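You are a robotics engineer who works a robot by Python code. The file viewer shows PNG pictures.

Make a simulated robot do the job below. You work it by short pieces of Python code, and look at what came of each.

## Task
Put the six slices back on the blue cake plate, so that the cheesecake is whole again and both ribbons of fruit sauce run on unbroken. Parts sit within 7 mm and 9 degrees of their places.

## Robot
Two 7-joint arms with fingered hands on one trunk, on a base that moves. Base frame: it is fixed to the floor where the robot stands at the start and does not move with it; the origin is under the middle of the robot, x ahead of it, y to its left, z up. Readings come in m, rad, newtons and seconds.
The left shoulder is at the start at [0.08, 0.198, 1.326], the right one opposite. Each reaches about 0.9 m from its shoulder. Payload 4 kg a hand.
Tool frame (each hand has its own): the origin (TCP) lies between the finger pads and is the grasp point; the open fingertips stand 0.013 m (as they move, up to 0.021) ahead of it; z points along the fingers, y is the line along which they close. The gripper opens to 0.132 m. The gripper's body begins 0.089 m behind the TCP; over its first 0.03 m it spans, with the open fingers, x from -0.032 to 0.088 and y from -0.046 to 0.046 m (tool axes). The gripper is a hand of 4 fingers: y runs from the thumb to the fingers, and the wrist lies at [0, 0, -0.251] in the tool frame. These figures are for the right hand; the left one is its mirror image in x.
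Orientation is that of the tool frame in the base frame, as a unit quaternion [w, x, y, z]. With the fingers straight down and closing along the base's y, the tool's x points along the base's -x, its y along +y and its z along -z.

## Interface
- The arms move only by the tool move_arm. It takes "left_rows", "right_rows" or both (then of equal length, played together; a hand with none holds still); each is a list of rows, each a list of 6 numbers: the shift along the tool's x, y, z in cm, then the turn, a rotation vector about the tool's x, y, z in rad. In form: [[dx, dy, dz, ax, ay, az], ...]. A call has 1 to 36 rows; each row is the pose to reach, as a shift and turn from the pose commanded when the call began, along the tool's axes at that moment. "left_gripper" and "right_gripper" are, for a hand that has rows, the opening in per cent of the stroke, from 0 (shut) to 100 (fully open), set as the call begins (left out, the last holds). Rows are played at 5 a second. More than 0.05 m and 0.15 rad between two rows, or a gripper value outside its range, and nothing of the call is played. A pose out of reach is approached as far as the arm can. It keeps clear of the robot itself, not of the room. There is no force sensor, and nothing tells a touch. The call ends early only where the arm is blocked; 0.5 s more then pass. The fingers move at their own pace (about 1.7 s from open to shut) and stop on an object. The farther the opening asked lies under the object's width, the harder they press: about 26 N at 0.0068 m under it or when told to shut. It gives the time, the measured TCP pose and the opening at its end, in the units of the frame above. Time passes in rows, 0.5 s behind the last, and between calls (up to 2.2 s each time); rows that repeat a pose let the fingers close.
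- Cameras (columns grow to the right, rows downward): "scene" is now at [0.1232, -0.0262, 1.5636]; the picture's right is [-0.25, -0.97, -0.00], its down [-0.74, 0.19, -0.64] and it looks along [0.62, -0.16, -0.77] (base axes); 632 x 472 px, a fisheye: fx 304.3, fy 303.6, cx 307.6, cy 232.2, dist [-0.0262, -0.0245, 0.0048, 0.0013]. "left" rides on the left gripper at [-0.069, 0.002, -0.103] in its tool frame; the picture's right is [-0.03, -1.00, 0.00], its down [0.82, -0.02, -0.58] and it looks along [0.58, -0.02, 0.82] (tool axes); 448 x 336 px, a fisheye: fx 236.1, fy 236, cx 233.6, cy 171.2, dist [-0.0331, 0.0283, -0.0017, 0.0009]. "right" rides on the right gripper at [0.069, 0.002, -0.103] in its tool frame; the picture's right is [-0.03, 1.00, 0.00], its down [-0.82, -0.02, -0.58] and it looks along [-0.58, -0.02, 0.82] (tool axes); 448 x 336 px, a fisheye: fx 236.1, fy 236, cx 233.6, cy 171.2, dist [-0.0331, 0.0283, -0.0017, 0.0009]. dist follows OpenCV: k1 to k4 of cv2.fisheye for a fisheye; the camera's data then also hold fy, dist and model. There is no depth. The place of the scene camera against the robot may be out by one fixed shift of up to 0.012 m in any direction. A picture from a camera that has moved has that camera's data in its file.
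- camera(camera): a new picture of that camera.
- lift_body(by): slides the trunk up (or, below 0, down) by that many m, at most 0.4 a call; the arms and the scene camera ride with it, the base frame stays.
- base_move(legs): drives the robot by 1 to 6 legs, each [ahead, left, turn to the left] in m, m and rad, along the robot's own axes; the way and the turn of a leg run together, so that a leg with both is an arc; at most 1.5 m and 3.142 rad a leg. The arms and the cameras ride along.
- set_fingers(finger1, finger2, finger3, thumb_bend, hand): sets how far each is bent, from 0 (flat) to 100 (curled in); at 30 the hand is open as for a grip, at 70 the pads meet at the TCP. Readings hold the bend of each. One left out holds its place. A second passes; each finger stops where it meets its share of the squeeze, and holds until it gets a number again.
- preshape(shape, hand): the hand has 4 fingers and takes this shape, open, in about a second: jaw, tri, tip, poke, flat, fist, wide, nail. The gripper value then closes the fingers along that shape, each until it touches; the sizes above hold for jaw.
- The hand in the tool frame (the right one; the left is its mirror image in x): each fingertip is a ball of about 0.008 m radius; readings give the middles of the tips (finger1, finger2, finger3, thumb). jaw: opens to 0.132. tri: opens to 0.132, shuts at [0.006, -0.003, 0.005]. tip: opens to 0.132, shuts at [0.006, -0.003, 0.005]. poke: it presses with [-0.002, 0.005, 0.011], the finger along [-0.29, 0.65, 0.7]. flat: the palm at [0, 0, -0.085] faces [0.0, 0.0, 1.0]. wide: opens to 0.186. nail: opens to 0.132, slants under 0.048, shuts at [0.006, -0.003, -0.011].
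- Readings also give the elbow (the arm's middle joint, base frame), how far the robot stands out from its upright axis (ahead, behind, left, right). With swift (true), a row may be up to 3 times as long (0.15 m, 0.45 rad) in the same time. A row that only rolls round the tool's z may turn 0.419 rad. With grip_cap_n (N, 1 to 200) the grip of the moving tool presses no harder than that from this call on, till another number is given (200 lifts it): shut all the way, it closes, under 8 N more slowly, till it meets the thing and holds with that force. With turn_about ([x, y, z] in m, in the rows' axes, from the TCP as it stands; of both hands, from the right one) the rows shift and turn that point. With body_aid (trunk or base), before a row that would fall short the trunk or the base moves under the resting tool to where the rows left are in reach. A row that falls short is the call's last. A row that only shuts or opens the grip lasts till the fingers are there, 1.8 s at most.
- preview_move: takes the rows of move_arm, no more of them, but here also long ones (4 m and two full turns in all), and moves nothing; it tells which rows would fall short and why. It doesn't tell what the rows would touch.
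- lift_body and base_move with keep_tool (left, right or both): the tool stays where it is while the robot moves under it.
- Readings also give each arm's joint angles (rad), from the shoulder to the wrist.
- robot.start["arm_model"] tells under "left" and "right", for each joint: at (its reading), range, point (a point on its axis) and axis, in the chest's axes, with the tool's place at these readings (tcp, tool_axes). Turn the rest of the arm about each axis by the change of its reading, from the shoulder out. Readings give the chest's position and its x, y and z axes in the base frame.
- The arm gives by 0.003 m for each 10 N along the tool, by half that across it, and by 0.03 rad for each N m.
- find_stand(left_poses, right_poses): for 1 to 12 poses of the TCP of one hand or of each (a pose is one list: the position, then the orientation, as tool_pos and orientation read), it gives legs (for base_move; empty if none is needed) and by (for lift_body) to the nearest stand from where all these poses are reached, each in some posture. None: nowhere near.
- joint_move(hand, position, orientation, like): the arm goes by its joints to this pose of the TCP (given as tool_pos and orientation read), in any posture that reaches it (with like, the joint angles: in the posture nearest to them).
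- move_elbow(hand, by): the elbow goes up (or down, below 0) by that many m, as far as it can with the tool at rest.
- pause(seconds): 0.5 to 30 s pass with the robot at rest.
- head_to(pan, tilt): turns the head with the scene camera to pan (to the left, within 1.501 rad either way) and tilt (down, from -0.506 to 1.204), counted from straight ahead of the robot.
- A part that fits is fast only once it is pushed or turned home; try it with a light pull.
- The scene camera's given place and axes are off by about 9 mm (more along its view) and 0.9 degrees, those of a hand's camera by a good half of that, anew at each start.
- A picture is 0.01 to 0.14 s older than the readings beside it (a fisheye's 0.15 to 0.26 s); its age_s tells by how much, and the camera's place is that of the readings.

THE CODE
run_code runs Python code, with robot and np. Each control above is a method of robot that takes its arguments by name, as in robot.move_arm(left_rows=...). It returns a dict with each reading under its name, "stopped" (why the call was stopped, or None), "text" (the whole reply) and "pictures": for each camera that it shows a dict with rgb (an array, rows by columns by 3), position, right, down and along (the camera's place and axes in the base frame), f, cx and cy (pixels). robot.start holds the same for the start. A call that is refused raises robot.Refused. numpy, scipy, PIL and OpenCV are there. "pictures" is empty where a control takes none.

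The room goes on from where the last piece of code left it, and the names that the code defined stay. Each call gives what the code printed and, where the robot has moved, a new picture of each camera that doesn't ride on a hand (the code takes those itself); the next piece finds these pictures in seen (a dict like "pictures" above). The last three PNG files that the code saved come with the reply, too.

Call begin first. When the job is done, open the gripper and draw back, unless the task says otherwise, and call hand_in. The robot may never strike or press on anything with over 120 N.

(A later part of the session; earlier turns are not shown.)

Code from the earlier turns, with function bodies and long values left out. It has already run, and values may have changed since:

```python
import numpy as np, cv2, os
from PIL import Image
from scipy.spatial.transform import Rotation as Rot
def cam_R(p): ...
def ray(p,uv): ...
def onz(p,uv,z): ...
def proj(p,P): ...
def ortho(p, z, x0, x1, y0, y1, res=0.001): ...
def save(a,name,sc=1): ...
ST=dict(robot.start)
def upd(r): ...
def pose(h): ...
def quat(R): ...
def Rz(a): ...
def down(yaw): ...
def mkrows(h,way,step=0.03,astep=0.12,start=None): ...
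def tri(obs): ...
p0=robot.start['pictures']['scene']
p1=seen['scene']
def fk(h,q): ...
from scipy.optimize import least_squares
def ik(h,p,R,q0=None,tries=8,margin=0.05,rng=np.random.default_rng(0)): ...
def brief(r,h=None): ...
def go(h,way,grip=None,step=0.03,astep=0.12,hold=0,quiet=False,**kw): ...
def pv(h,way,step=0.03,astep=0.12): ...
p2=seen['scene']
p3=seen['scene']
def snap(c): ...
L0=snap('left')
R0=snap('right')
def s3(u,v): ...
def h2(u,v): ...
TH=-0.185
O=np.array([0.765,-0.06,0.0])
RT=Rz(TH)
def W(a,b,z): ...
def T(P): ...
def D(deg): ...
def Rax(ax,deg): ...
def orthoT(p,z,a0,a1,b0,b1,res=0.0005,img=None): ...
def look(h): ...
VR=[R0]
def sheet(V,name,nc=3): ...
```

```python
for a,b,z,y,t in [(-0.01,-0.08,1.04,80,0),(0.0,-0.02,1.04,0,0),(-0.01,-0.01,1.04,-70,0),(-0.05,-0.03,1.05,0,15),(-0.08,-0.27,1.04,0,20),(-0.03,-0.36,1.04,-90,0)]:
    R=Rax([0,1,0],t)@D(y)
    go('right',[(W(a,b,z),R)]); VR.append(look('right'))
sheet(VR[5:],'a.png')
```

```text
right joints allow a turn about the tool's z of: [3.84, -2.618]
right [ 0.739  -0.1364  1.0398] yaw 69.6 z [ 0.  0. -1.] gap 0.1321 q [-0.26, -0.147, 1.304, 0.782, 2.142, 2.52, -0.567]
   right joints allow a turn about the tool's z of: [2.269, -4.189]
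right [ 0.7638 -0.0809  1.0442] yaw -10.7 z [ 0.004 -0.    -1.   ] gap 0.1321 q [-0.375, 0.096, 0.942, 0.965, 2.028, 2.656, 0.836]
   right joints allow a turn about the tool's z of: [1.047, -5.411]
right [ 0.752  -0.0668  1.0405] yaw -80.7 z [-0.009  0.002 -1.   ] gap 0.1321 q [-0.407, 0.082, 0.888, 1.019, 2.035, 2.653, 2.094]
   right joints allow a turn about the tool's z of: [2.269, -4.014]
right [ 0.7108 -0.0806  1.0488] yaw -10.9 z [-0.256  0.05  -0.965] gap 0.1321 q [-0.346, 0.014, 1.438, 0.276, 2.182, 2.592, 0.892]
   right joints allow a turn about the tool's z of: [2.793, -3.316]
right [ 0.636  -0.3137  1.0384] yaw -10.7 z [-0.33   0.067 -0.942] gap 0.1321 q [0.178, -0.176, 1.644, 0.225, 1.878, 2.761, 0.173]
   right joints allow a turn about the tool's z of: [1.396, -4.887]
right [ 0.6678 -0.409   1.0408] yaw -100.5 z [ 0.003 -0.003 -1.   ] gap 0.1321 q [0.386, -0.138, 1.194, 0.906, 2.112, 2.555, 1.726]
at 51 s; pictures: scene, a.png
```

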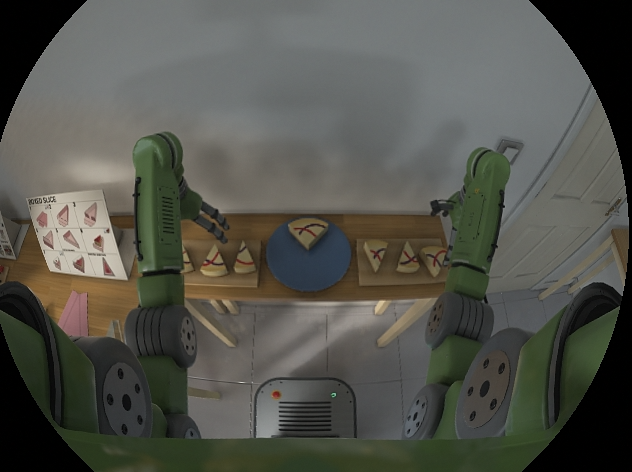

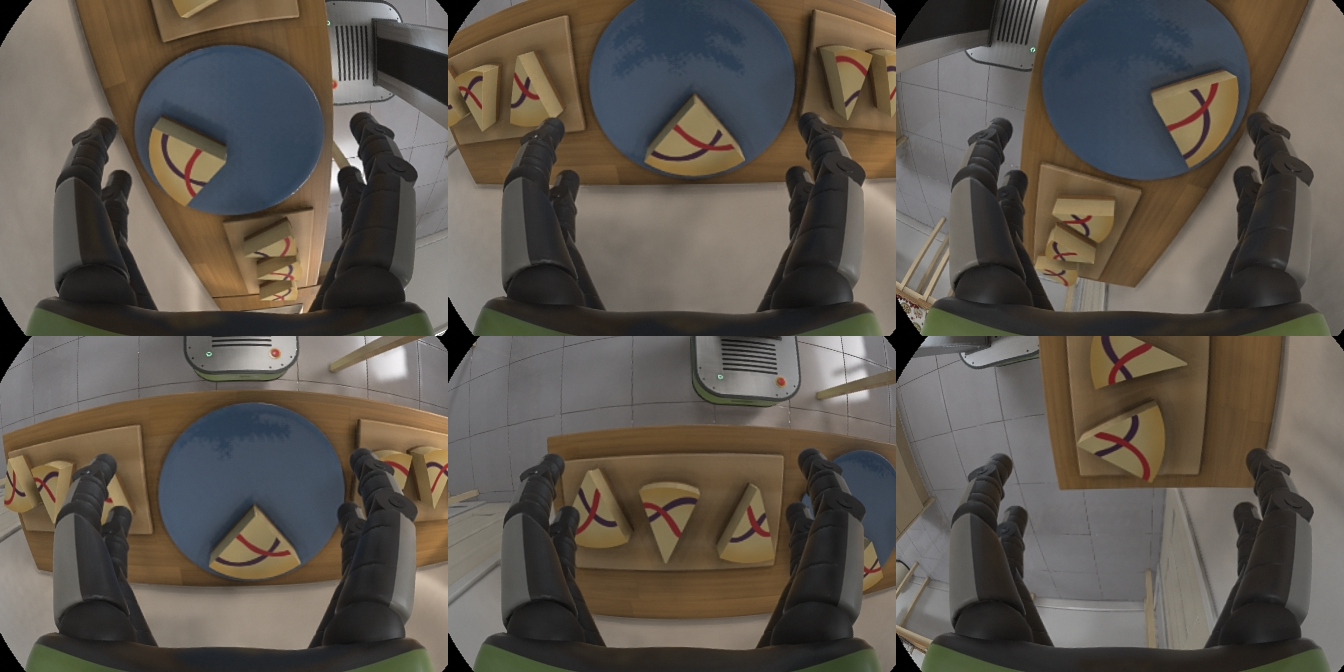

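```python
go('right',[(W(-0.05,-0.34,1.05),D(0))])
VL=[L0]
for a,b,z,y,t in [(-0.03,0.25,1.03,180,0),(-0.04,0.20,1.04,230,0),(-0.04,0.30,1.04,130,0),(-0.04,0.23,1.04,80,0),(-0.01,0.08,1.04,100,0),(0.0,0.02,1.04,180,0),(-0.01,0.01,1.04,250,0),(-0.05,0.03,1.05,180,15),(-0.08,0.27,1.04,180,20),(-0.03,0.27,1.04,270,0)]:
    R=Rax([0,1,0],t)@D(y)
    r=go('left',[(W(a,b,z),R)]); VL.append(look('left'))
    if 'short' in r['text']: break
sheet(VL,'a.png',4)
```

```text
right joints allow a turn about the tool's z of: [2.967, -3.316]
right [ 0.6514 -0.3841  1.0507] yaw -10.7 z [ 0.002 -0.    -1.   ] gap 0.1321 q [0.361, -0.349, 1.531, 0.714, 2.213, 2.428, 0.283]
   left joints allow a turn about the tool's z of: [3.665, -2.793]
left [0.7828 0.1903 1.0313] yaw 169.4 z [ 0.     0.002 -1.   ] gap 0.1318 q [0.117, -0.286, 1.283, 0.946, 2.136, 2.525, 0.45]
   left joints allow a turn about the tool's z of: [4.538, -1.745]
left [0.761  0.1427 1.0388] yaw -140.5 z [ 0.002  0.005 -1.   ] gap 0.1318 q [-0.007, -0.316, 1.23, 1.075, 2.046, 2.634, 1.356]
   left joints allow a turn about the tool's z of: [2.618, -3.84]
left [0.7809 0.2422 1.0391] yaw 119.5 z [-0.005 -0.004 -1.   ] gap 0.1318 q [0.248, -0.353, 1.497, 0.738, 2.224, 2.419, -0.469]
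   left joints allow a turn about the tool's z of: [1.92, -4.538]
left [0.768  0.1735 1.0409] yaw 69.1 z [ 0.004  0.005 -1.   ] gap 0.1318 q [0.073, -0.438, 1.585, 0.745, 2.215, 2.417, -1.176]
   left joints allow a turn about the tool's z of: [2.618, -3.84]
left [0.7719 0.0211 1.0395] yaw 89.7 z [-0.006 -0.003 -1.   ] gap 0.1318 q [-0.267, -0.124, 1.306, 0.757, 2.145, 2.522, -0.553]
   left joints allow a turn about the tool's z of: [4.189, -2.269]
left [ 0.768  -0.0407  1.0394] yaw 169.6 z [ 0.006  0.001 -1.   ] gap 0.1318 q [-0.396, 0.091, 0.948, 0.96, 2.039, 2.642, 0.867]
   left joints allow a turn about the tool's z of: [5.411, -1.047]
left [ 0.7561 -0.0489  1.0407] yaw -120.8 z [-0.003  0.005 -1.   ] gap 0.1318 q [-0.422, 0.105, 0.857, 1.035, 2.021, 2.665, 2.091]
   left joints allow a turn about the tool's z of: [4.014, -2.269]
left [ 0.7213 -0.0195  1.0464] yaw 169.4 z [-0.25   0.049 -0.967] gap 0.1318 q [-0.36, 0.023, 1.388, 0.337, 2.15, 2.628, 0.871]
   left joints allow a turn about the tool's z of: [3.316, -2.793]
left [0.7378 0.2186 1.0412] yaw 169.7 z [-0.341  0.058 -0.938] gap 0.1318 q [0.152, -0.155, 1.644, 0.194, 1.897, 2.749, 0.216]
   left joints allow a turn about the tool's z of: [5.061, -1.222]
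left [0.784  0.2133 1.0426] yaw -100.7 z [ 0.  0. -1.] gap 0.1318 q [0.176, -0.243, 1.211, 1.023, 2.047, 2.639, 1.868]
at 86 s; pictures: scene, a.png
```

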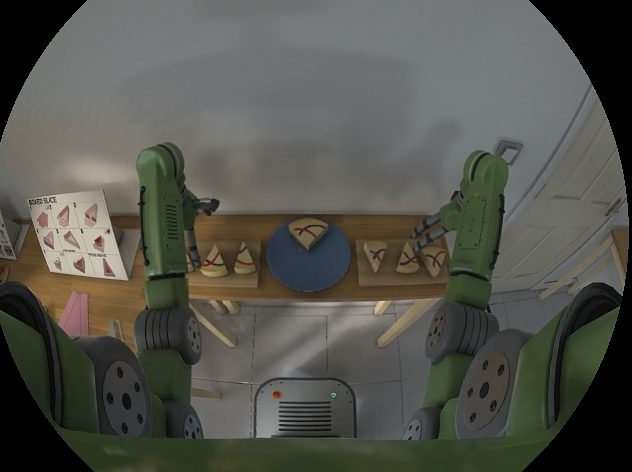

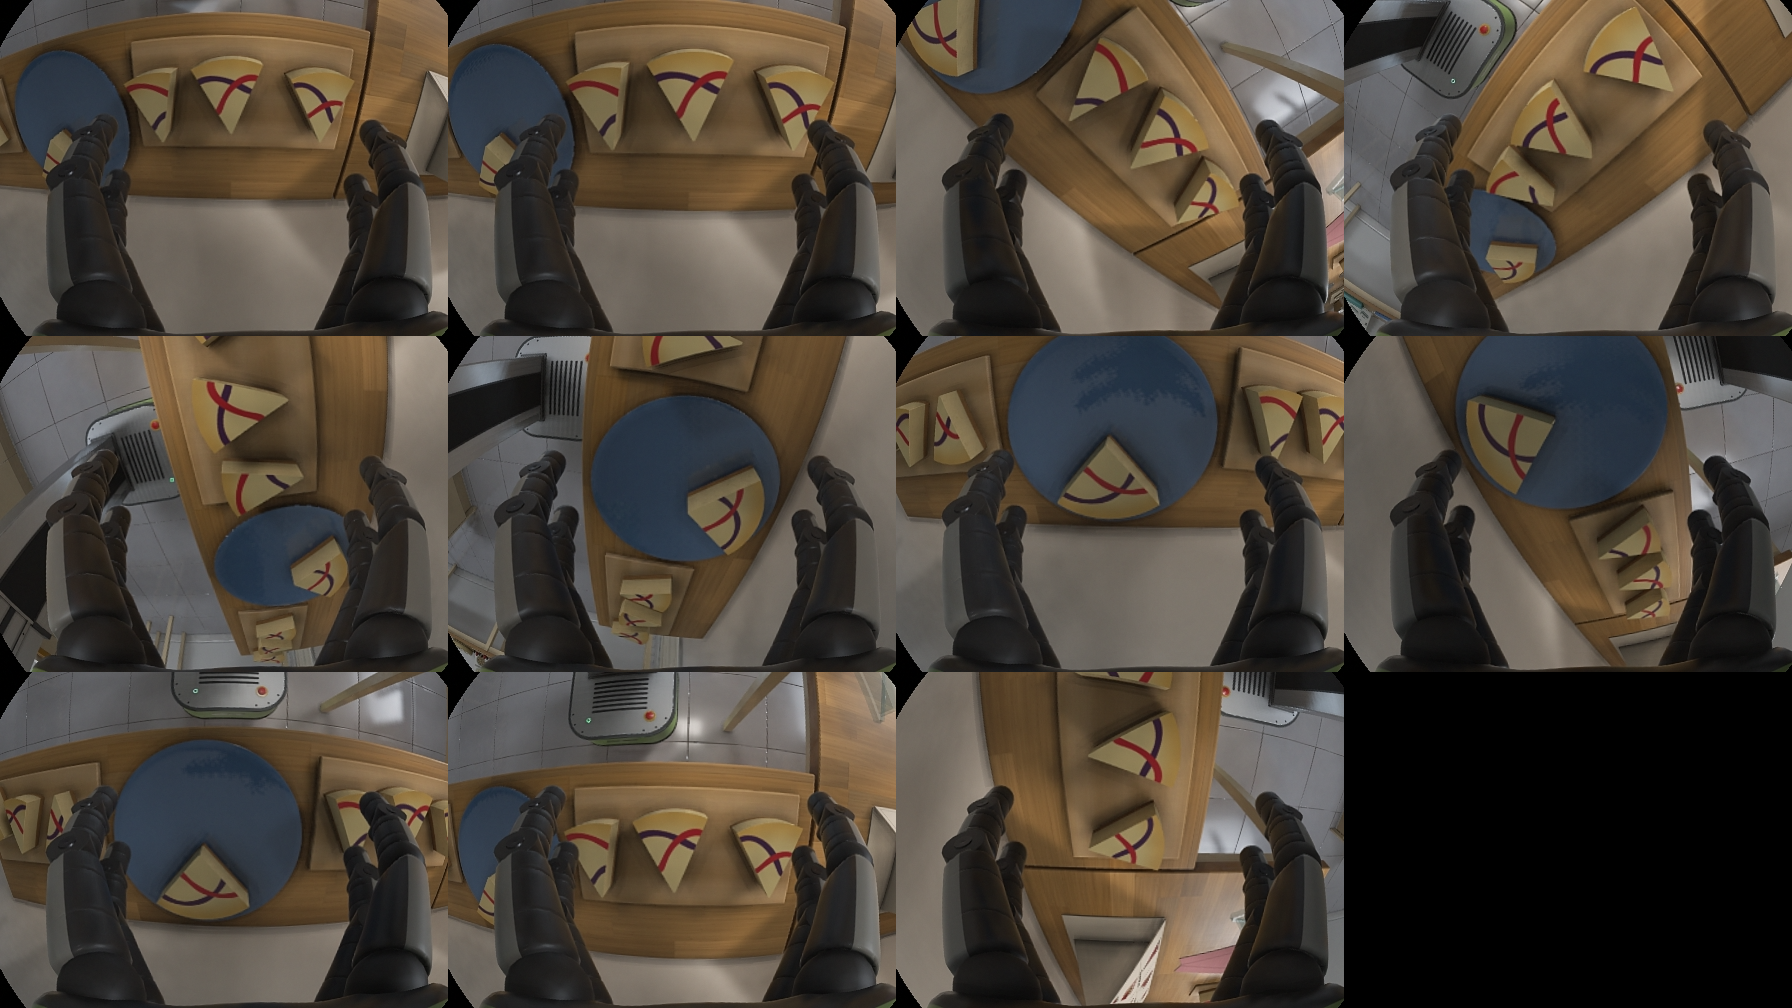

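```python
import pickle; pickle.dump((VL,VR,p0,p1,p2,p3),open('views.pkl','wb'))
for v in VR[:4]+VL[:4]:
    p,R=v['tool']; print(((v['position']-p)@R).round(4), Rot.from_matrix(R.T@cam_R(v)).as_rotvec().round(4))
a=np.hstack([orthoT(VL[1],0.945,-0.13,0.13,0.12,0.42),orthoT(VR[6],0.945,-0.13,0.13,-0.12,0.12),orthoT(VR[1],0.945,-0.13,0.13,-0.42,-0.12)])
b=np.hstack([orthoT(VL[9],0.945,-0.13,0.13,0.12,0.42),orthoT(VL[6],0.945,-0.13,0.13,-0.12,0.12),orthoT(VR[9],0.945,-0.13,0.13,-0.42,-0.12)])
save(np.vstack([a,b]),'a.png')
```

```text
[ 0.0698  0.002  -0.1025] [-0.4783 -0.4913  1.541 ]
[ 0.0714  0.0012 -0.1045] [-0.4766 -0.4919  1.5404]
[ 0.0699  0.0018 -0.1049] [-0.4787 -0.4906  1.5424]
[ 0.0709  0.0038 -0.104 ] [-0.4798 -0.4935  1.5408]
[-0.0675  0.003  -0.1031] [-0.4776  0.4891 -1.5419]
[-0.0692  0.0006 -0.1036] [-0.481   0.4908 -1.541 ]
[-0.0684  0.0025 -0.1026] [-0.4762  0.4898 -1.5435]
[-0.0679  0.0006 -0.1012] [-0.4784  0.4882 -1.5423]
at 86 s; pictures: a.png
```

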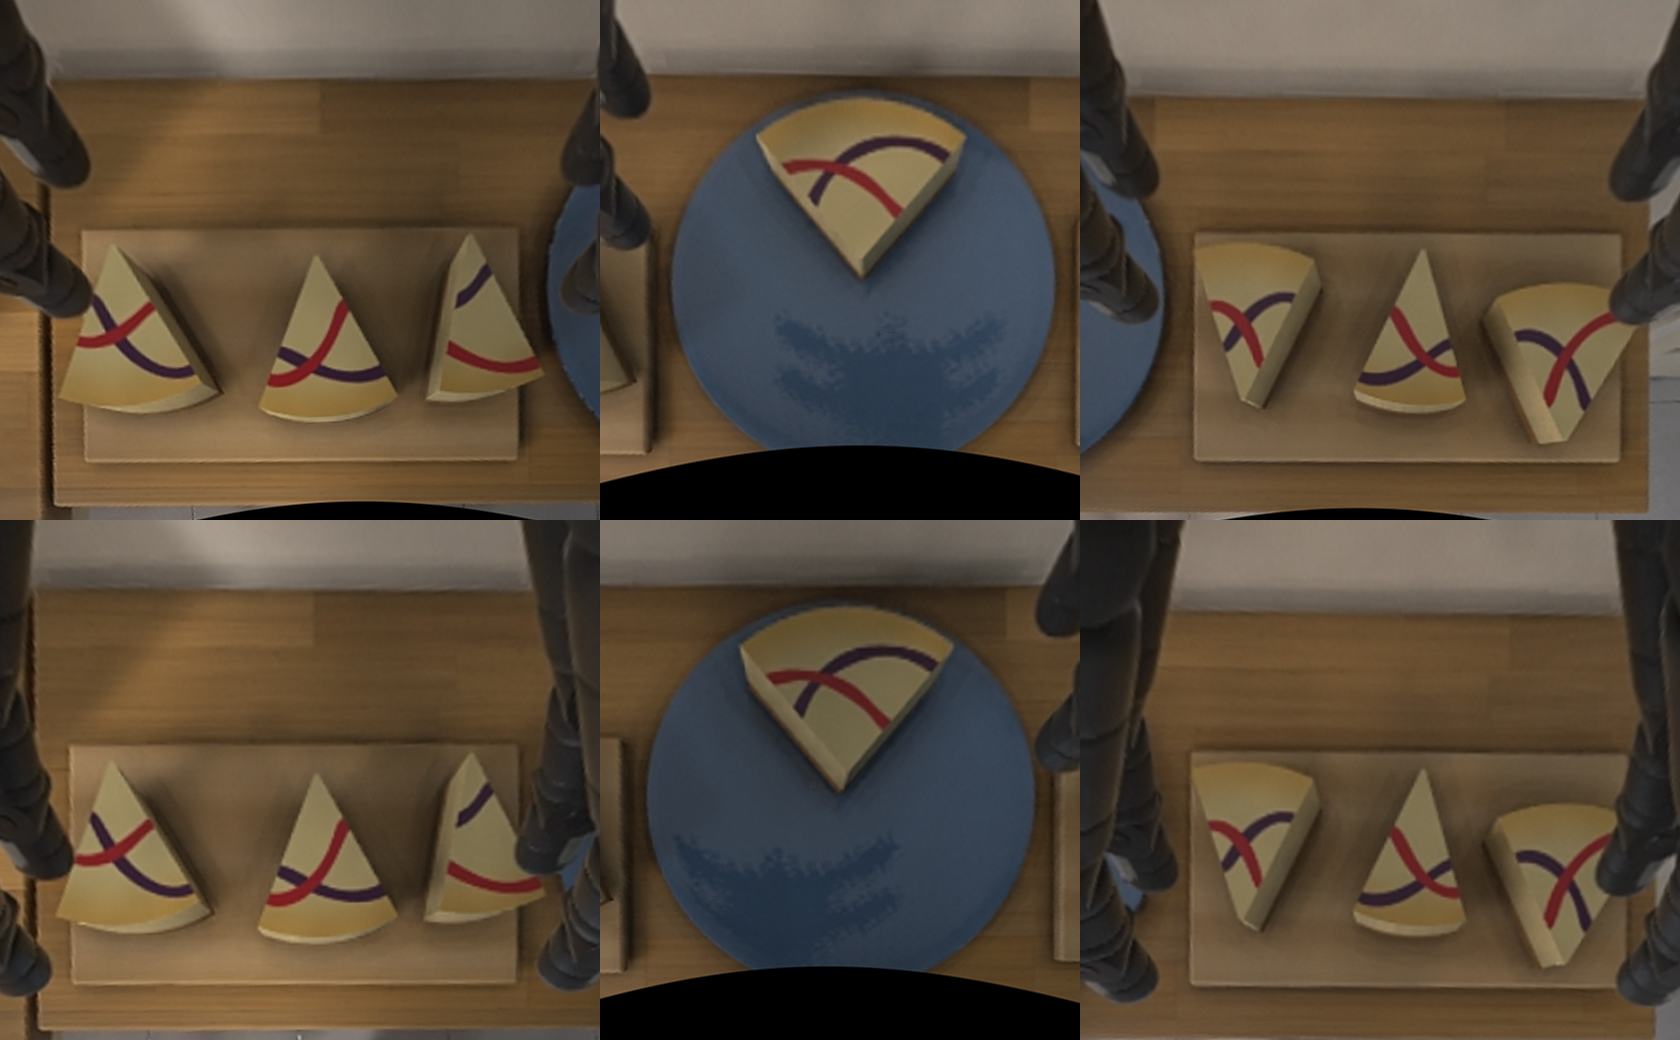

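```python
def ribmap(rgb):
    f=cv2.GaussianBlur(rgb.astype(np.float32),(0,0),0.6)+4
    return np.clip(((f[...,0]+f[...,2])/(2*f[...,1])-1.12)/0.3,0,1).astype(np.float32)
def fmask(V):
    mx=np.percentile(np.stack([v['rgb'].max(2) for v in V]),80,axis=0)
    sat=np.percentile(np.stack([v['rgb'].max(2).astype(int)-v['rgb'].min(2) for v in V]),80,axis=0)
    m=((mx<75)&(sat<22)).astype(np.uint8); return cv2.dilate(m,np.ones((7,7),np.uint8))
FM={'left':fmask(VL),'right':fmask(VR)}
# piece: centre a,b, half size, ref view
PC={'L1':(-0.037,0.355,VL[0]),'L2':(-0.042,0.255,VL[1]),'L3':(-0.03,0.172,VL[1]),'P':(0.043,-0.013,VR[6]),'R1':(-0.032,-0.205,VR[1]),'R2':(-0.045,-0.285,VR[1]),'R3':(-0.05,-0.365,VR[0])}
res=0.0005; HS=0.06; Z0=0.945
from scipy import ndimage as ndi
def patch(v,a,b):
    m=orthoT(v,Z0,a-HS,a+HS,b-HS,b+HS,res,ribmap(v['rgb']))[:240,:240]
    ok=orthoT(v,Z0,a-HS,a+HS,b-HS,b+HS,res,(1-FM[v['cam']]).astype(np.float32))[:240,:240]>0.9
    return np.clip(m,0,1)*ok,ok
OBS=[]; ALL=VL+VR; dbg=[]
for k,(a,b,ref) in PC.items():
    t,_=patch(ref,a,b); lab,nl=ndi.label(cv2.dilate((t>0.4).astype(np.uint8),np.ones((5,5),np.uint8)))
    keep=[i for i in range(1,nl+1) if (lab==i).sum()>200 and np.linalg.norm(np.array(ndi.center_of_mass(lab==i))-120)<60]
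    msk=cv2.dilate(np.isin(lab,keep).astype(np.uint8),np.ones((9,9),np.uint8)); t=t*msk
    ys,xs=np.nonzero(t>0.5); c=np.array([xs.mean(),ys.mean()]); C=np.cov(np.array([xs,ys])); w,E=np.linalg.eigh(C)
    pts=np.array([c+1.2*E[:,1]*np.sqrt(w[1]),c-1.2*E[:,1]*np.sqrt(w[1]),c+1.2*E[:,0]*np.sqrt(w[0]),c-1.2*E[:,0]*np.sqrt(w[0])])
    dbg.append((t*255).astype(np.uint8)); used=[]
    for vi,v in enumerate(ALL):
        d=W(a,b,Z0)-v['position']
        if np.hypot(d[0],d[1])>1.25*abs(d[2]): continue
        m,ok=patch(v,a,b)
        tb=cv2.GaussianBlur(t,(0,0),2); mb=cv2.GaussianBlur(m,(0,0),2)
        cc=cv2.matchTemplate(np.pad(mb,40),tb,cv2.TM_CCORR); iy,ix=np.unravel_index(cc.argmax(),cc.shape)
        M=np.array([[1,0,ix-40],[0,1,iy-40]],np.float32)
        mk=cv2.warpAffine(cv2.dilate(msk,np.ones((9,9),np.uint8)),M,(240,240))
        if (ok[cv2.warpAffine((t>0.5).astype(np.uint8),M,(240,240))>0]).mean()<0.99: continue
        try: e,M=cv2.findTransformECC(tb,cv2.GaussianBlur(m*mk,(0,0),2),M,cv2.MOTION_AFFINE,(3,100,1e-6),None,1)
        except Exception as ex: continue
        if e<0.95: continue
        q=pts@M[:,:2].T+M[:,2]; used.append(vi)
        for j in range(4):
            P=W(a+HS-q[j,1]*res,b+HS-q[j,0]*res,Z0); OBS.append((vi,k,j,proj(v,P)[0],T(P)))
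    print(k,used)
save(np.hstack(dbg),'a.png')
names=list(PC)
def corr(v,x):
    # x: 3 shift (tool axes), 3 rot (tool axes)
    p,R=v['tool']; w=dict(v); w['position']=np.array(v['position'])+R@x[:3]
    Rc=Rot.from_rotvec(R@x[3:6]).as_matrix()@cam_R(v); w['right'],w['down'],w['along']=Rc.T; return w
X0=np.array([[np.mean([o[4][:2] for o in OBS if o[1]==k and o[2]==j],0) for j in range(4)] for k in names])
byv={vi:[o for o in OBS if o[0]==vi] for vi in range(len(ALL))}
def unpack(x): return {'left':x[:6],'right':x[6:12]},x[12:15],x[15:15+56].reshape(7,4,2),x[71:].reshape(-1,6)
def resid(x,sp=0.0007,sr=0.0015):
    he,zs,X,dv=unpack(x); out=[]
    for vi,oo in byv.items():
        if not oo: continue
        v=corr(ALL[vi],he[ALL[vi]['cam']]+dv[vi])
        P=np.array([W(*X[names.index(o[1]),o[2]],zs['LPR'.index(o[1][0])]) for o in oo])
        out.append((proj(v,P)-np.array([o[3] for o in oo])).ravel()/0.3)
    out.append((dv/np.r_[[sp]*3,[sr]*3]).ravel()); out.append(x[:12]/np.tile(np.r_[[0.004]*3,[0.008]*3],2))
    return np.concatenate(out)
x0=np.r_[np.zeros(12),[Z0]*3,X0.ravel(),np.zeros(6*len(ALL))]
S=least_squares(resid,x0,x_scale=0.001,loss='soft_l1',max_nfev=15)
he,zs,X,dv=unpack(S.x); sd=np.sqrt(np.diag(np.linalg.inv(S.jac.T@S.jac)))
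print(he,zs,'sd',sd[:15].round(4)); print('px rms',0.3*np.sqrt((S.fun[:2*len(OBS)]**2).mean()),'dv',dv.std(0))
```

```text
L1 [0, 2, 3, 10]
L2 [0, 1, 2, 3, 4, 9, 10]
L3 [0, 1, 2, 3, 4, 6, 7, 17]
P [5, 6, 7, 8, 13, 16, 17, 18, 19]
R1 [6, 12, 13, 14, 15, 17, 20]
R2 [11, 12, 13, 14, 15, 19, 20]
R3 [11, 13, 14, 21]
{'left': array([ 0.00169332,  0.00352914, -0.00278428, -0.00031296,  0.0001341 ,
        0.00398942]), 'right': array([-1.77635064e-03,  1.41162240e-03, -8.48169889e-03, -4.27069376e-04,
       -5.35930168e-04,  9.54950585e-05])} [0.93866019 0.94135848 0.93983613] sd [0.0013 0.0014 0.0041 0.0032 0.0032 0.0036 0.0014 0.0012 0.0043 0.0025
 0.0031 0.0033 0.0042 0.0047 0.0045]
px rms 0.3021538083925188 dv [0.00236853 0.00254899 0.0012997  0.00056396 0.0006459  0.00055633]
at 86 s; pictures: a.png
```

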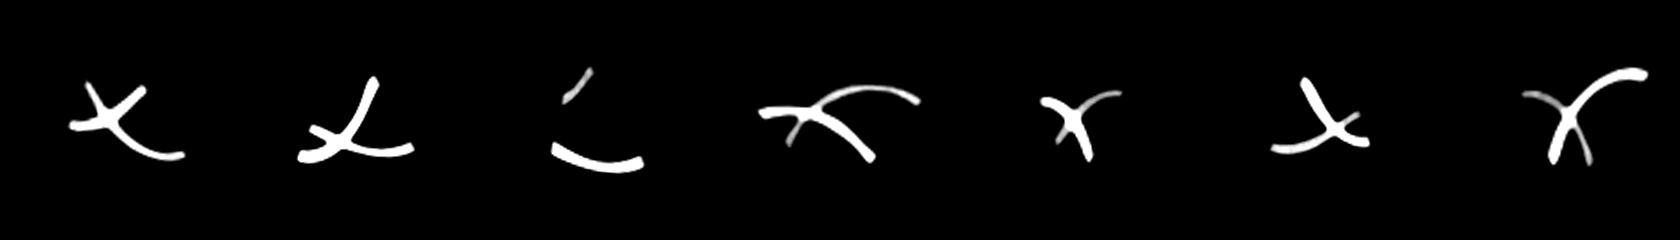

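```python
S=least_squares(lambda x:resid(x,0.002,0.003),S.x,x_scale=0.001,max_nfev=15)
he,zs,X,dv=unpack(S.x); sd=np.sqrt(np.diag(np.linalg.inv(S.jac.T@S.jac)))
np.set_printoptions(suppress=True,linewidth=160)
print({k:v.round(4) for k,v in he.items()},zs,'sd',sd[:15].round(4)); print('px rms',0.3*np.sqrt((S.fun[:2*len(OBS)]**2).mean()),'dv',dv.std(0))
for vi,v in enumerate(ALL):
    p,R=v['tool']; nom=np.array([0.069*(1 if v['cam']=='right' else -1),0.002,-0.103])
    print(vi,v['cam'],T(p).round(3),'dv',(1000*RT.T@R@dv[vi,:3]).round(1),(1000*RT.T@R@dv[vi,3:]).round(1),'tool-cam',(1000*RT.T@(p+R@nom-v['position'])).round(1),len(byv[vi])//4)
```

```text
{'left': array([ 0.0042,  0.0014,  0.0017, -0.0051, -0.0078,  0.0097]), 'right': array([-0.0027,  0.0012, -0.0019,  0.0027, -0.0038,  0.0003])} [0.93054166 0.92906212 0.93019297] sd [0.001  0.001  0.0024 0.0032 0.0028 0.0028 0.001  0.001  0.0024 0.0027 0.0031 0.0027 0.0026 0.0027 0.0026]
px rms 0.10009279039448049 dv [0.00079036 0.00074186 0.00064378 0.00047316 0.00048619 0.00070099]
0 left [-0.041  0.264  1.072] dv [-1.3  0.9  0.3] [ 0.8  0.7 -0.1] tool-cam [-1.5  1.  -0.1] 3
1 left [-0.029  0.25   1.032] dv [-0.4 -1.1 -1.1] [-0.8  0.3 -0.6] tool-cam [ 0.2 -1.4 -0.6] 2
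2 left [-0.041  0.199  1.039] dv [0.5 0.8 0.3] [-0.5 -0.2 -1.6] tool-cam [-0.8 -0.1  0.4] 3
3 left [-0.04   0.3    1.039] dv [-0.1 -0.3  0.9] [ 0.1  0.2 -0.2] tool-cam [-1.7 -0.   1.8] 3
4 left [-0.04   0.23   1.041] dv [-0.8 -0.6 -1.2] [-0.1  0.1  0.2] tool-cam [-1.5 -0.6 -0.6] 2
5 left [-0.008  0.081  1.04 ] dv [-0.9 -1.2 -0.3] [-0.4  0.5 -0.5] tool-cam [-1.7 -1.  -1.1] 1
6 left [-0.001  0.02   1.039] dv [-0.2  0.1  0.4] [-0.5  0.1  0.1] tool-cam [ 0.3  1.  -1.5] 3
7 left [-0.011  0.008  1.043] dv [-1.   0.3  1. ] [0.6 0.4 1.7] tool-cam [-1.2  0.1  0. ] 2
8 left [-0.051  0.032  1.046] dv [-1.1  0.2 -0.1] [0.1 0.6 0.1] tool-cam [-1.4  1.  -2.3] 1
9 left [-0.078  0.267  1.04 ] dv [ 0.3  0.3 -0. ] [ 0.2 -0.1  0.1] tool-cam [-0.6 -1.1  0.3] 1
10 left [-0.033  0.272  1.043] dv [-0.2  0.9 -0.4] [ 0.1  0.1 -0.6] tool-cam [-1.4  0.1 -1.2] 2
11 right [-0.061 -0.356  1.085] dv [-0.9  0.3  0.1] [ 0.3  0.4 -0. ] tool-cam [0.8 0.  0.5] 2
12 right [-0.029 -0.269  1.032] dv [0.8 0.2 0. ] [ 0.4 -0.3 -0.5] tool-cam [ 2.4  0.8 -1.5] 2
13 right [-0.041 -0.199  1.036] dv [ 0.3 -1.1 -0.3] [ 0.3 -0.1 -0.5] tool-cam [ 0.7 -0.5 -1.9] 4
14 right [-0.038 -0.301  1.039] dv [-0.4 -0.6  0.7] [-0.8  0.4  1.6] tool-cam [ 2.6  0.2 -1. ] 3
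15 right [-0.042 -0.249  1.038] dv [ 0.6 -0.1  0. ] [ 0.4 -0.4 -0.4] tool-cam [ 1.   1.1 -1.4] 2
16 right [-0.011 -0.08   1.04 ] dv [ 1.2 -0.8  0.4] [-0.2 -0.7 -0.6] tool-cam [ 0.2  0.6 -2.2] 1
17 right [ 0.003 -0.021  1.044] dv [0.9 0.5 0.4] [-0.4 -1.1 -0.6] tool-cam [ 2.3  1.1 -1.4] 3
18 right [-0.01  -0.009  1.041] dv [ 2.2 -0.1 -0.2] [-0.1 -1.   0.2] tool-cam [ 3.1 -0.3 -0.3] 1
19 right [-0.05  -0.03   1.049] dv [ 0.9  0.3 -0.3] [ 0.2 -0.7  0.1] tool-cam [ 1.9  0.8 -1.7] 2
20 right [-0.079 -0.271  1.037] dv [ 0.1 -0.1  0.9] [ 0.  -0.2  0.7] tool-cam [2.5 1.1 0.1] 2
21 right [-0.031 -0.36   1.041] dv [-0.5  1.3 -1.5] [ 1.   0.2 -0.1] tool-cam [ 2.7  0.5 -1.5] 1
at 86 s; pictures: none, as the robot has not moved
```

```python
HE=he; ZT=0.930
CV=[corr(v,HE[v['cam']]+dv[i]) for i,v in enumerate(ALL)]
tiles=[]; CEN={}
for k in names:
    c=X[names.index(k)].mean((0)); CEN[k]=c
    vs=sorted(set(o[0] for o in OBS if o[1]==k))
    st=np.stack([orthoT(CV[i],ZT,c[0]-0.075,c[0]+0.075,c[1]-0.075,c[1]+0.075,0.00033333)[:450,:450] for i in vs])
    tiles.append(np.clip(np.median(st,0)*1.4,0,255).astype(np.uint8)); print(k,c.round(4))
tiles.append(np.zeros_like(tiles[0]))
save(np.vstack([np.hstack(tiles[:4]),np.hstack(tiles[4:])]),'a.png')
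```

```text
L1 [-0.0327  0.3583]
L2 [-0.0443  0.2564]
L3 [-0.0388  0.1671]
P [ 0.0604 -0.0072]
R1 [-0.0215 -0.1956]
R2 [-0.0385 -0.2867]
R3 [-0.0357 -0.3769]
at 86 s; pictures: a.png
```

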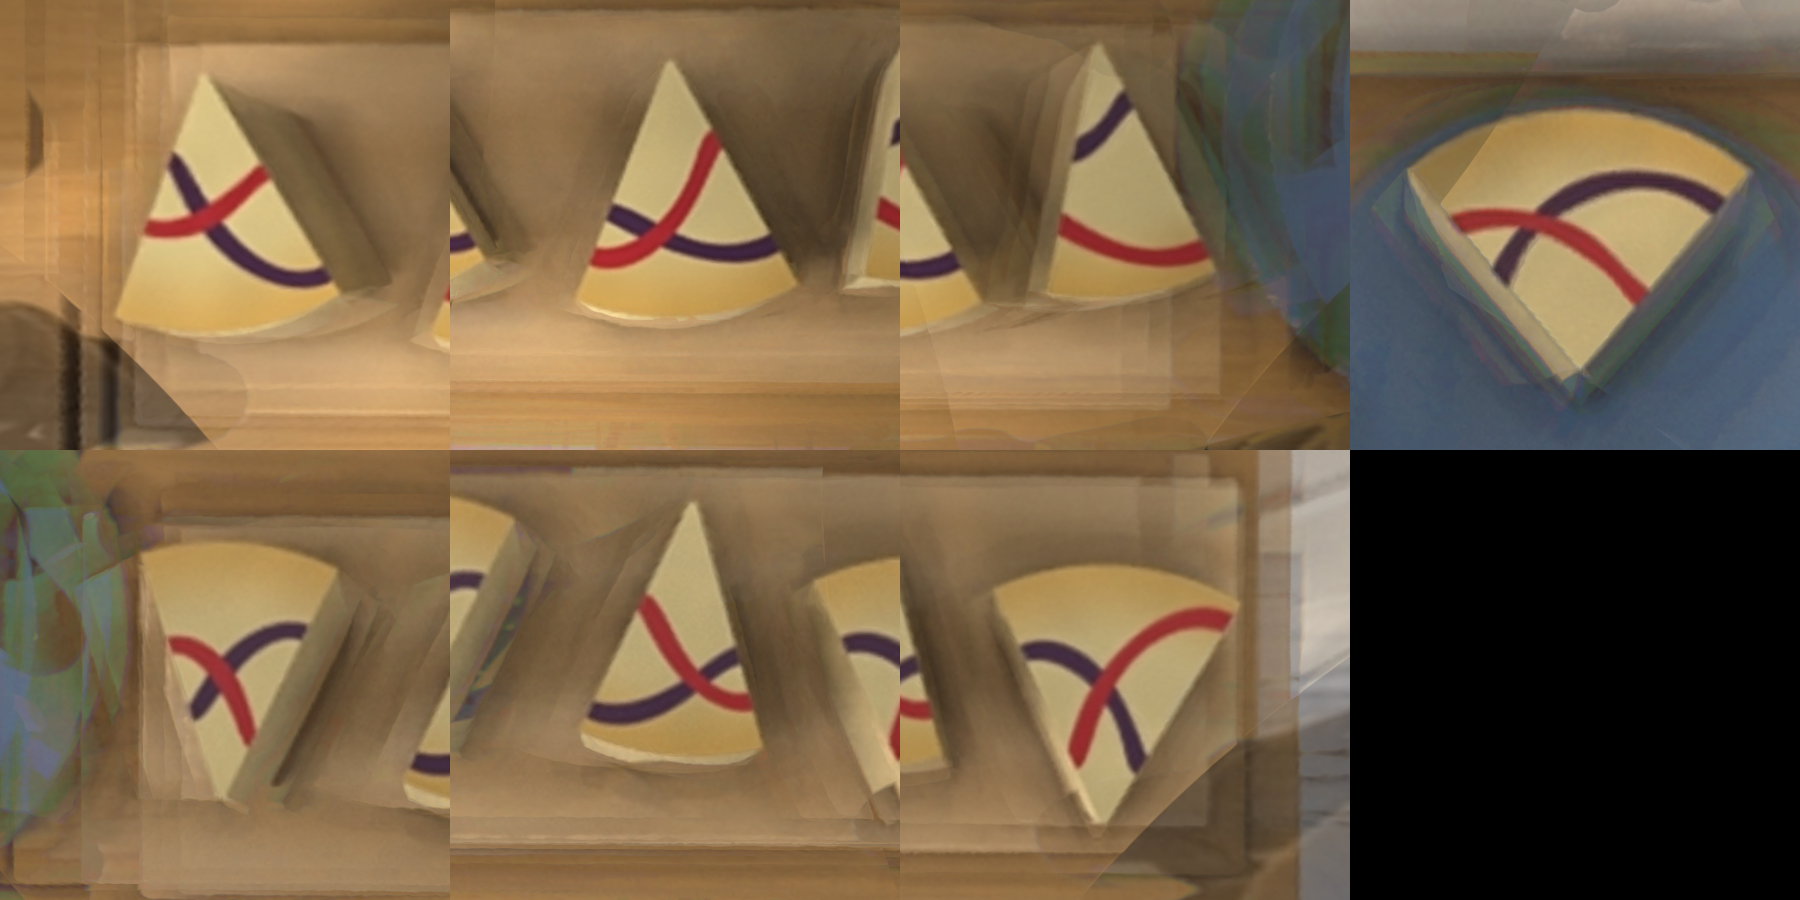

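```python
px={'L1':[(204,72),(116,316),(339,291)],'L2':[(670,58),(578,301),(797,285)],'L3':[(1099,41),(1047,293),(1221,270)],'P':[(1581,368),(1750,172),(1408,171)],
'R1':[(225,800),(337,569),(141,555)],'R2':[(694,500),(581,733),(762,747)],'R3':[(1103,823),(1240,603),(993,589)]}  # tip, cw, ccw
G={}
for k,v in px.items():
    i=names.index(k); v=np.array(v,float)-[450*(i%4),450*(i//4)]
    q=np.c_[CEN[k][0]+0.075-v[:,1]/3000,CEN[k][1]+0.075-v[:,0]/3000]
    a1,a2=[np.degrees(np.arctan2(*(q[j]-q[0])[::-1])) for j in(1,2)]; w=(a2-a1)%360
    G[k]=dict(tip=q[0],dir=(a1+w/2)%360,w=w); print(k,q[0].round(4),round(G[k]['dir'],1),round(w,1),np.linalg.norm(q[1:]-q[0],axis=1).round(4))
# heights of plate rim / boards through multi-view consistency
def blue(rgb):
    f=rgb.astype(np.float32)+3; return (f[...,2]/f[...,0]).astype(np.float32)
E=[]
for vi in (5,6,7,8,16,17,18,19):
    v=CV[vi]; bm=blue(v['rgb']); m=(bm>1.05).astype(np.uint8); lab,nl=ndi.label(m)
    u=proj(v,W(-0.03,-0.01,0.89))[0].astype(int); m=ndi.binary_fill_holes(lab==lab[u[1],u[0]]).astype(np.uint8)
    c=max(cv2.findContours(m,cv2.RETR_EXTERNAL,cv2.CHAIN_APPROX_NONE)[0],key=len)[:,0]
    ok=(FM[v['cam']][c[:,1],c[:,0]]==0)&(c[:,1]>2); c=c[ok]
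    q=T(onz(v,c,0.89)); rr=np.hypot(q[:,0]-0.01,q[:,1]+0.01); c=c[(rr>0.105)&(q[:,0]<0.07)]; E.append((v,c))
def f(x): return np.concatenate([np.hypot(*(T(onz(v,c,x[2]))[:,:2]-x[:2]).T)-x[3] for v,c in E])
s=least_squares(f,[0.01,-0.01,0.89,0.12],loss='cauchy',f_scale=0.001); print('plate',s.x,np.median(abs(s.fun)))
PL=s.x
def drawslice(im,v,g,z,col,sc,R=0.087):
    an=np.radians(g['dir']+np.linspace(-.5,.5,12)*g['w']); pts=np.vstack([g['tip'],g['tip']+R*np.c_[np.cos(an),np.sin(an)]])
    uv=(proj(v,[W(a,b,z) for a,b in pts])+.5)*sc-.5; cv2.polylines(im,[(uv*16).astype(np.int32)],True,col,1,cv2.LINE_AA,4)
for nm,vi,box in(('a.png',19,(150,130,360,260)),('b.png',12,(70,30,370,170)),('c.png',16,(120,90,260,230))):
    v=CV[vi]; sc=6; im=cv2.resize(v['rgb'],None,fx=sc,fy=sc,interpolation=cv2.INTER_CUBIC); im=np.clip(im*1.4,0,255).astype(np.uint8)
    for k in G: drawslice(im,v,G[k],ZT,(0,255,0),sc); drawslice(im,v,G[k],ZT-0.04,(0,255,255),sc)
    save(im[box[1]*sc:box[3]*sc,box[0]*sc:box[2]*sc],nm)
```

```text
L1 [0.0183 0.3653] 185.9 51.5 [0.0865 0.0858]
L2 [0.0114 0.2581] 184.2 50.0 [0.0866 0.0867]
L3 [0.0226 0.1758] 188.2 39.7 [0.0858 0.0865]
P [ 0.0127 -0.0092] 0.3 82.1 [0.0863 0.0874]
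R1 [-0.0632 -0.1956] 356.5 44.8 [0.0856 0.0863]
R2 [ 0.0199 -0.293 ] 174.8 41.3 [0.0863 0.0854]
R3 [-0.0851 -0.3696] 356.6 57.1 [0.0864 0.0862]
plate [ 0.00990476 -0.00824878  0.89096443  0.12132694] 0.0003690143402534096
at 86 s; pictures: a.png, b.png, c.png
```

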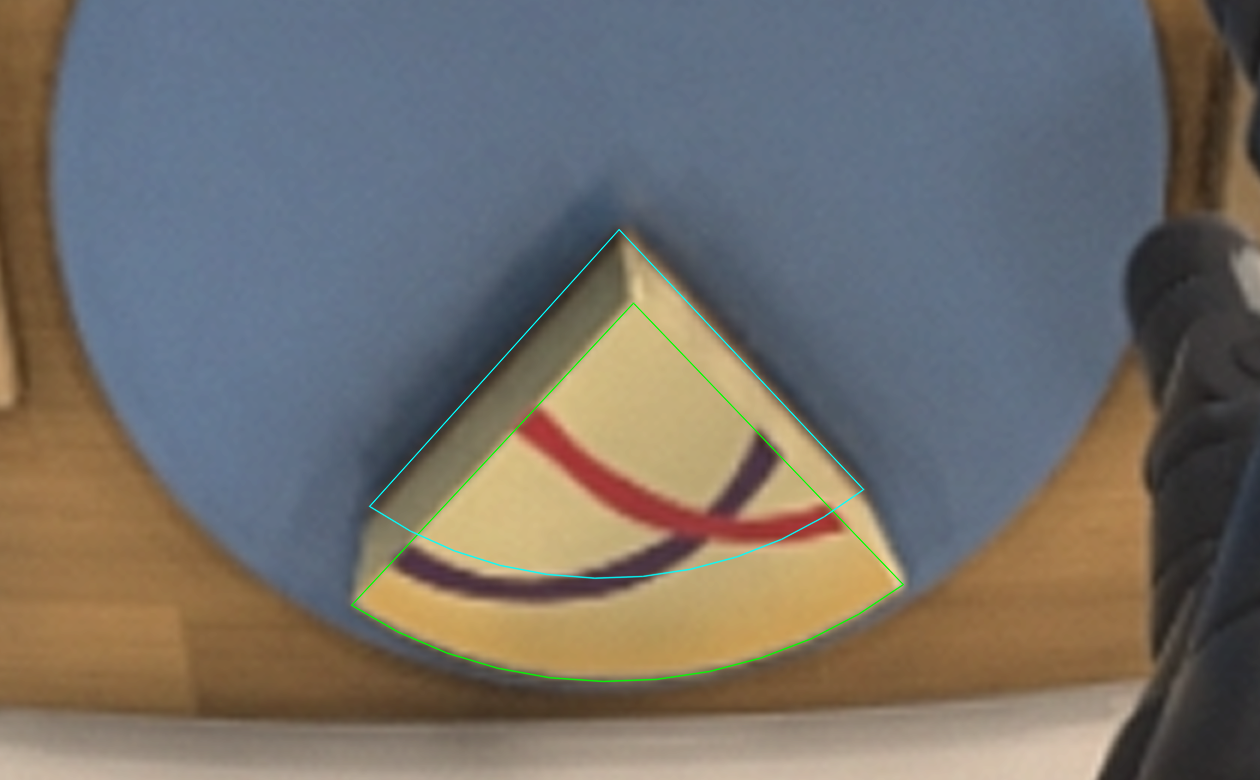

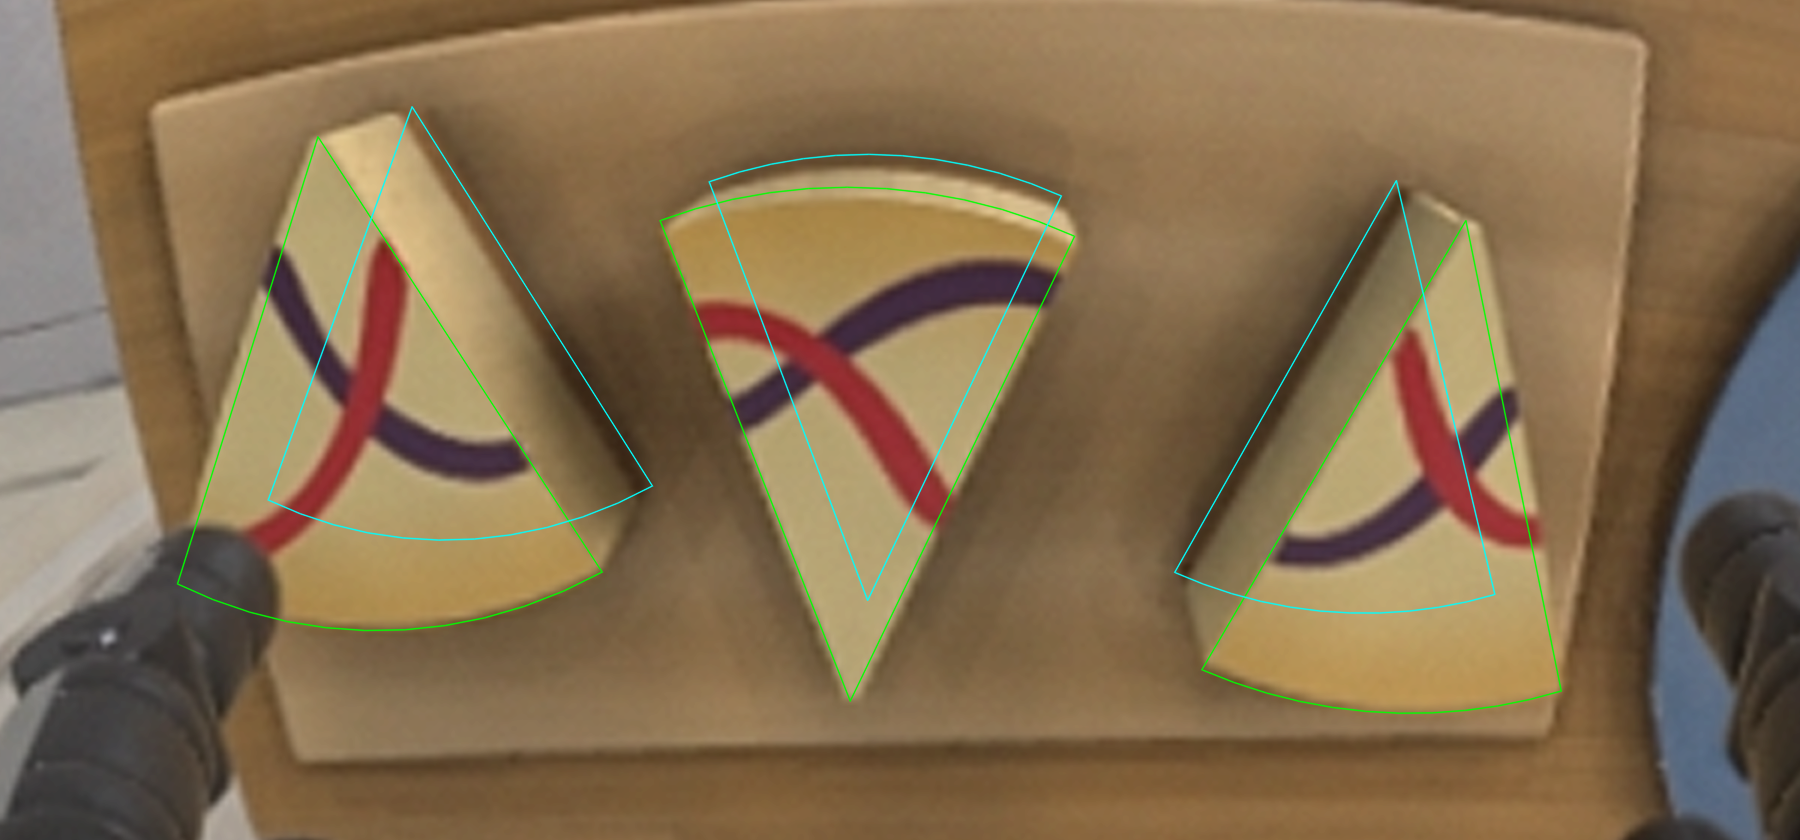

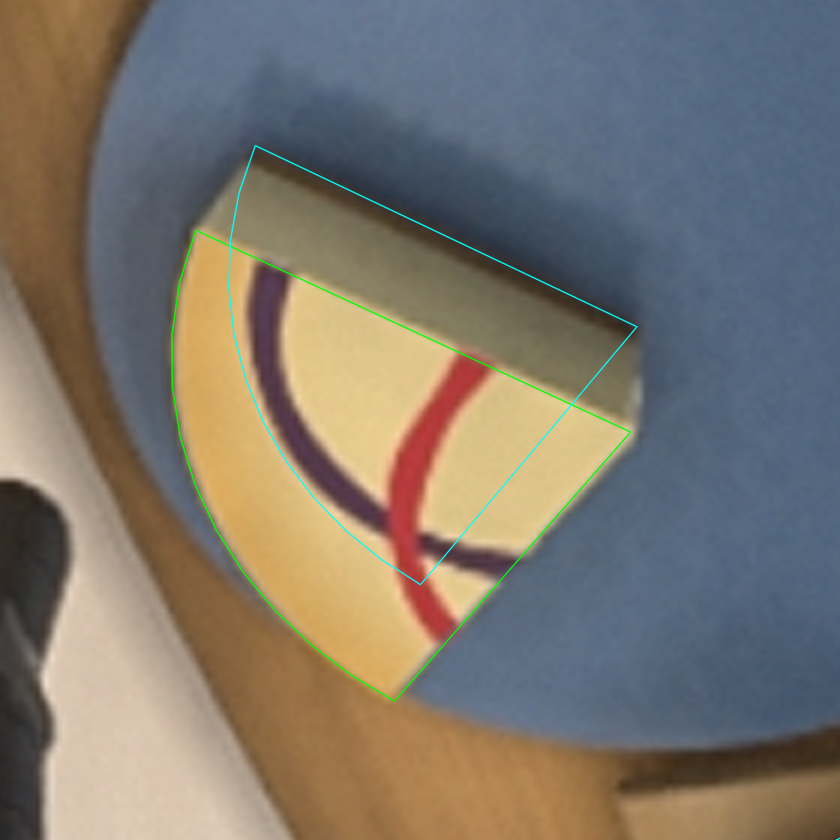

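```python
def ft(h): return np.array(ST[h+'_fingertips'])
ims=[]
def rep(h,t): print(t,ST[h+'_finger_gap'],ST[h+'_bend'],ft(h).tolist()); ims.append(snap(h))
def grip(h,g,**kw):
    r=upd(robot.move_arm(**{h+'_rows':[[0]*6],h+'_gripper':g},**kw)); return r
h='right'
grip(h,50); rep(h,'jaw50')
grip(h,25); rep(h,'jaw25')
upd(robot.preshape(shape='tip',hand=h)); rep(h,'tip')
grip(h,60); rep(h,'tip60')
grip(h,40); rep(h,'tip40')
grip(h,10); rep(h,'tip10')
sheet(ims,'a.png')
```

```text
jaw50 0.065 [50.0, 50.0, 50.0, 50.0] [[0.0182, 0.0406, 0.0052], [-0.0182, 0.0406, 0.0051], [-0.0174, -0.0408, 0.0051], [0.0178, -0.0413, 0.0047]]
jaw25 0.0314 [61.0, 61.0, 61.0, 60.0] [[0.0175, 0.0232, 0.0052], [-0.0174, 0.0233, 0.005], [-0.0175, -0.0232, 0.0054], [0.0175, -0.0238, 0.0054]]
tip 0.1242 [31.0, 31.0, 31.0, 33.0] [[0.018, 0.0728, 0.0059], [-0.0182, 0.0735, 0.0059], [-0.0177, -0.0732, 0.0058], [0.0182, -0.073, 0.006]]
tip60 0.0782 [47.0, 47.0, 47.0, 46.0] [[0.0186, 0.0449, 0.0049], [-0.0182, 0.0456, 0.0054], [-0.018, -0.0457, 0.0048], [0.0185, -0.0484, 0.0062]]
tip40 0.0471 [56.0, 56.0, 56.0, 56.0] [[0.0172, 0.0312, 0.0048], [-0.0184, 0.0309, 0.0051], [-0.0177, -0.0308, 0.005], [0.0181, -0.0316, 0.0054]]
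tip10 0.0117 [67.0, 67.0, 67.0, 66.0] [[0.0182, 0.0126, 0.0043], [-0.0176, 0.0127, 0.0055], [-0.0186, -0.0136, 0.0051], [0.0179, -0.0137, 0.0052]]
at 95 s; pictures: scene, a.png
```

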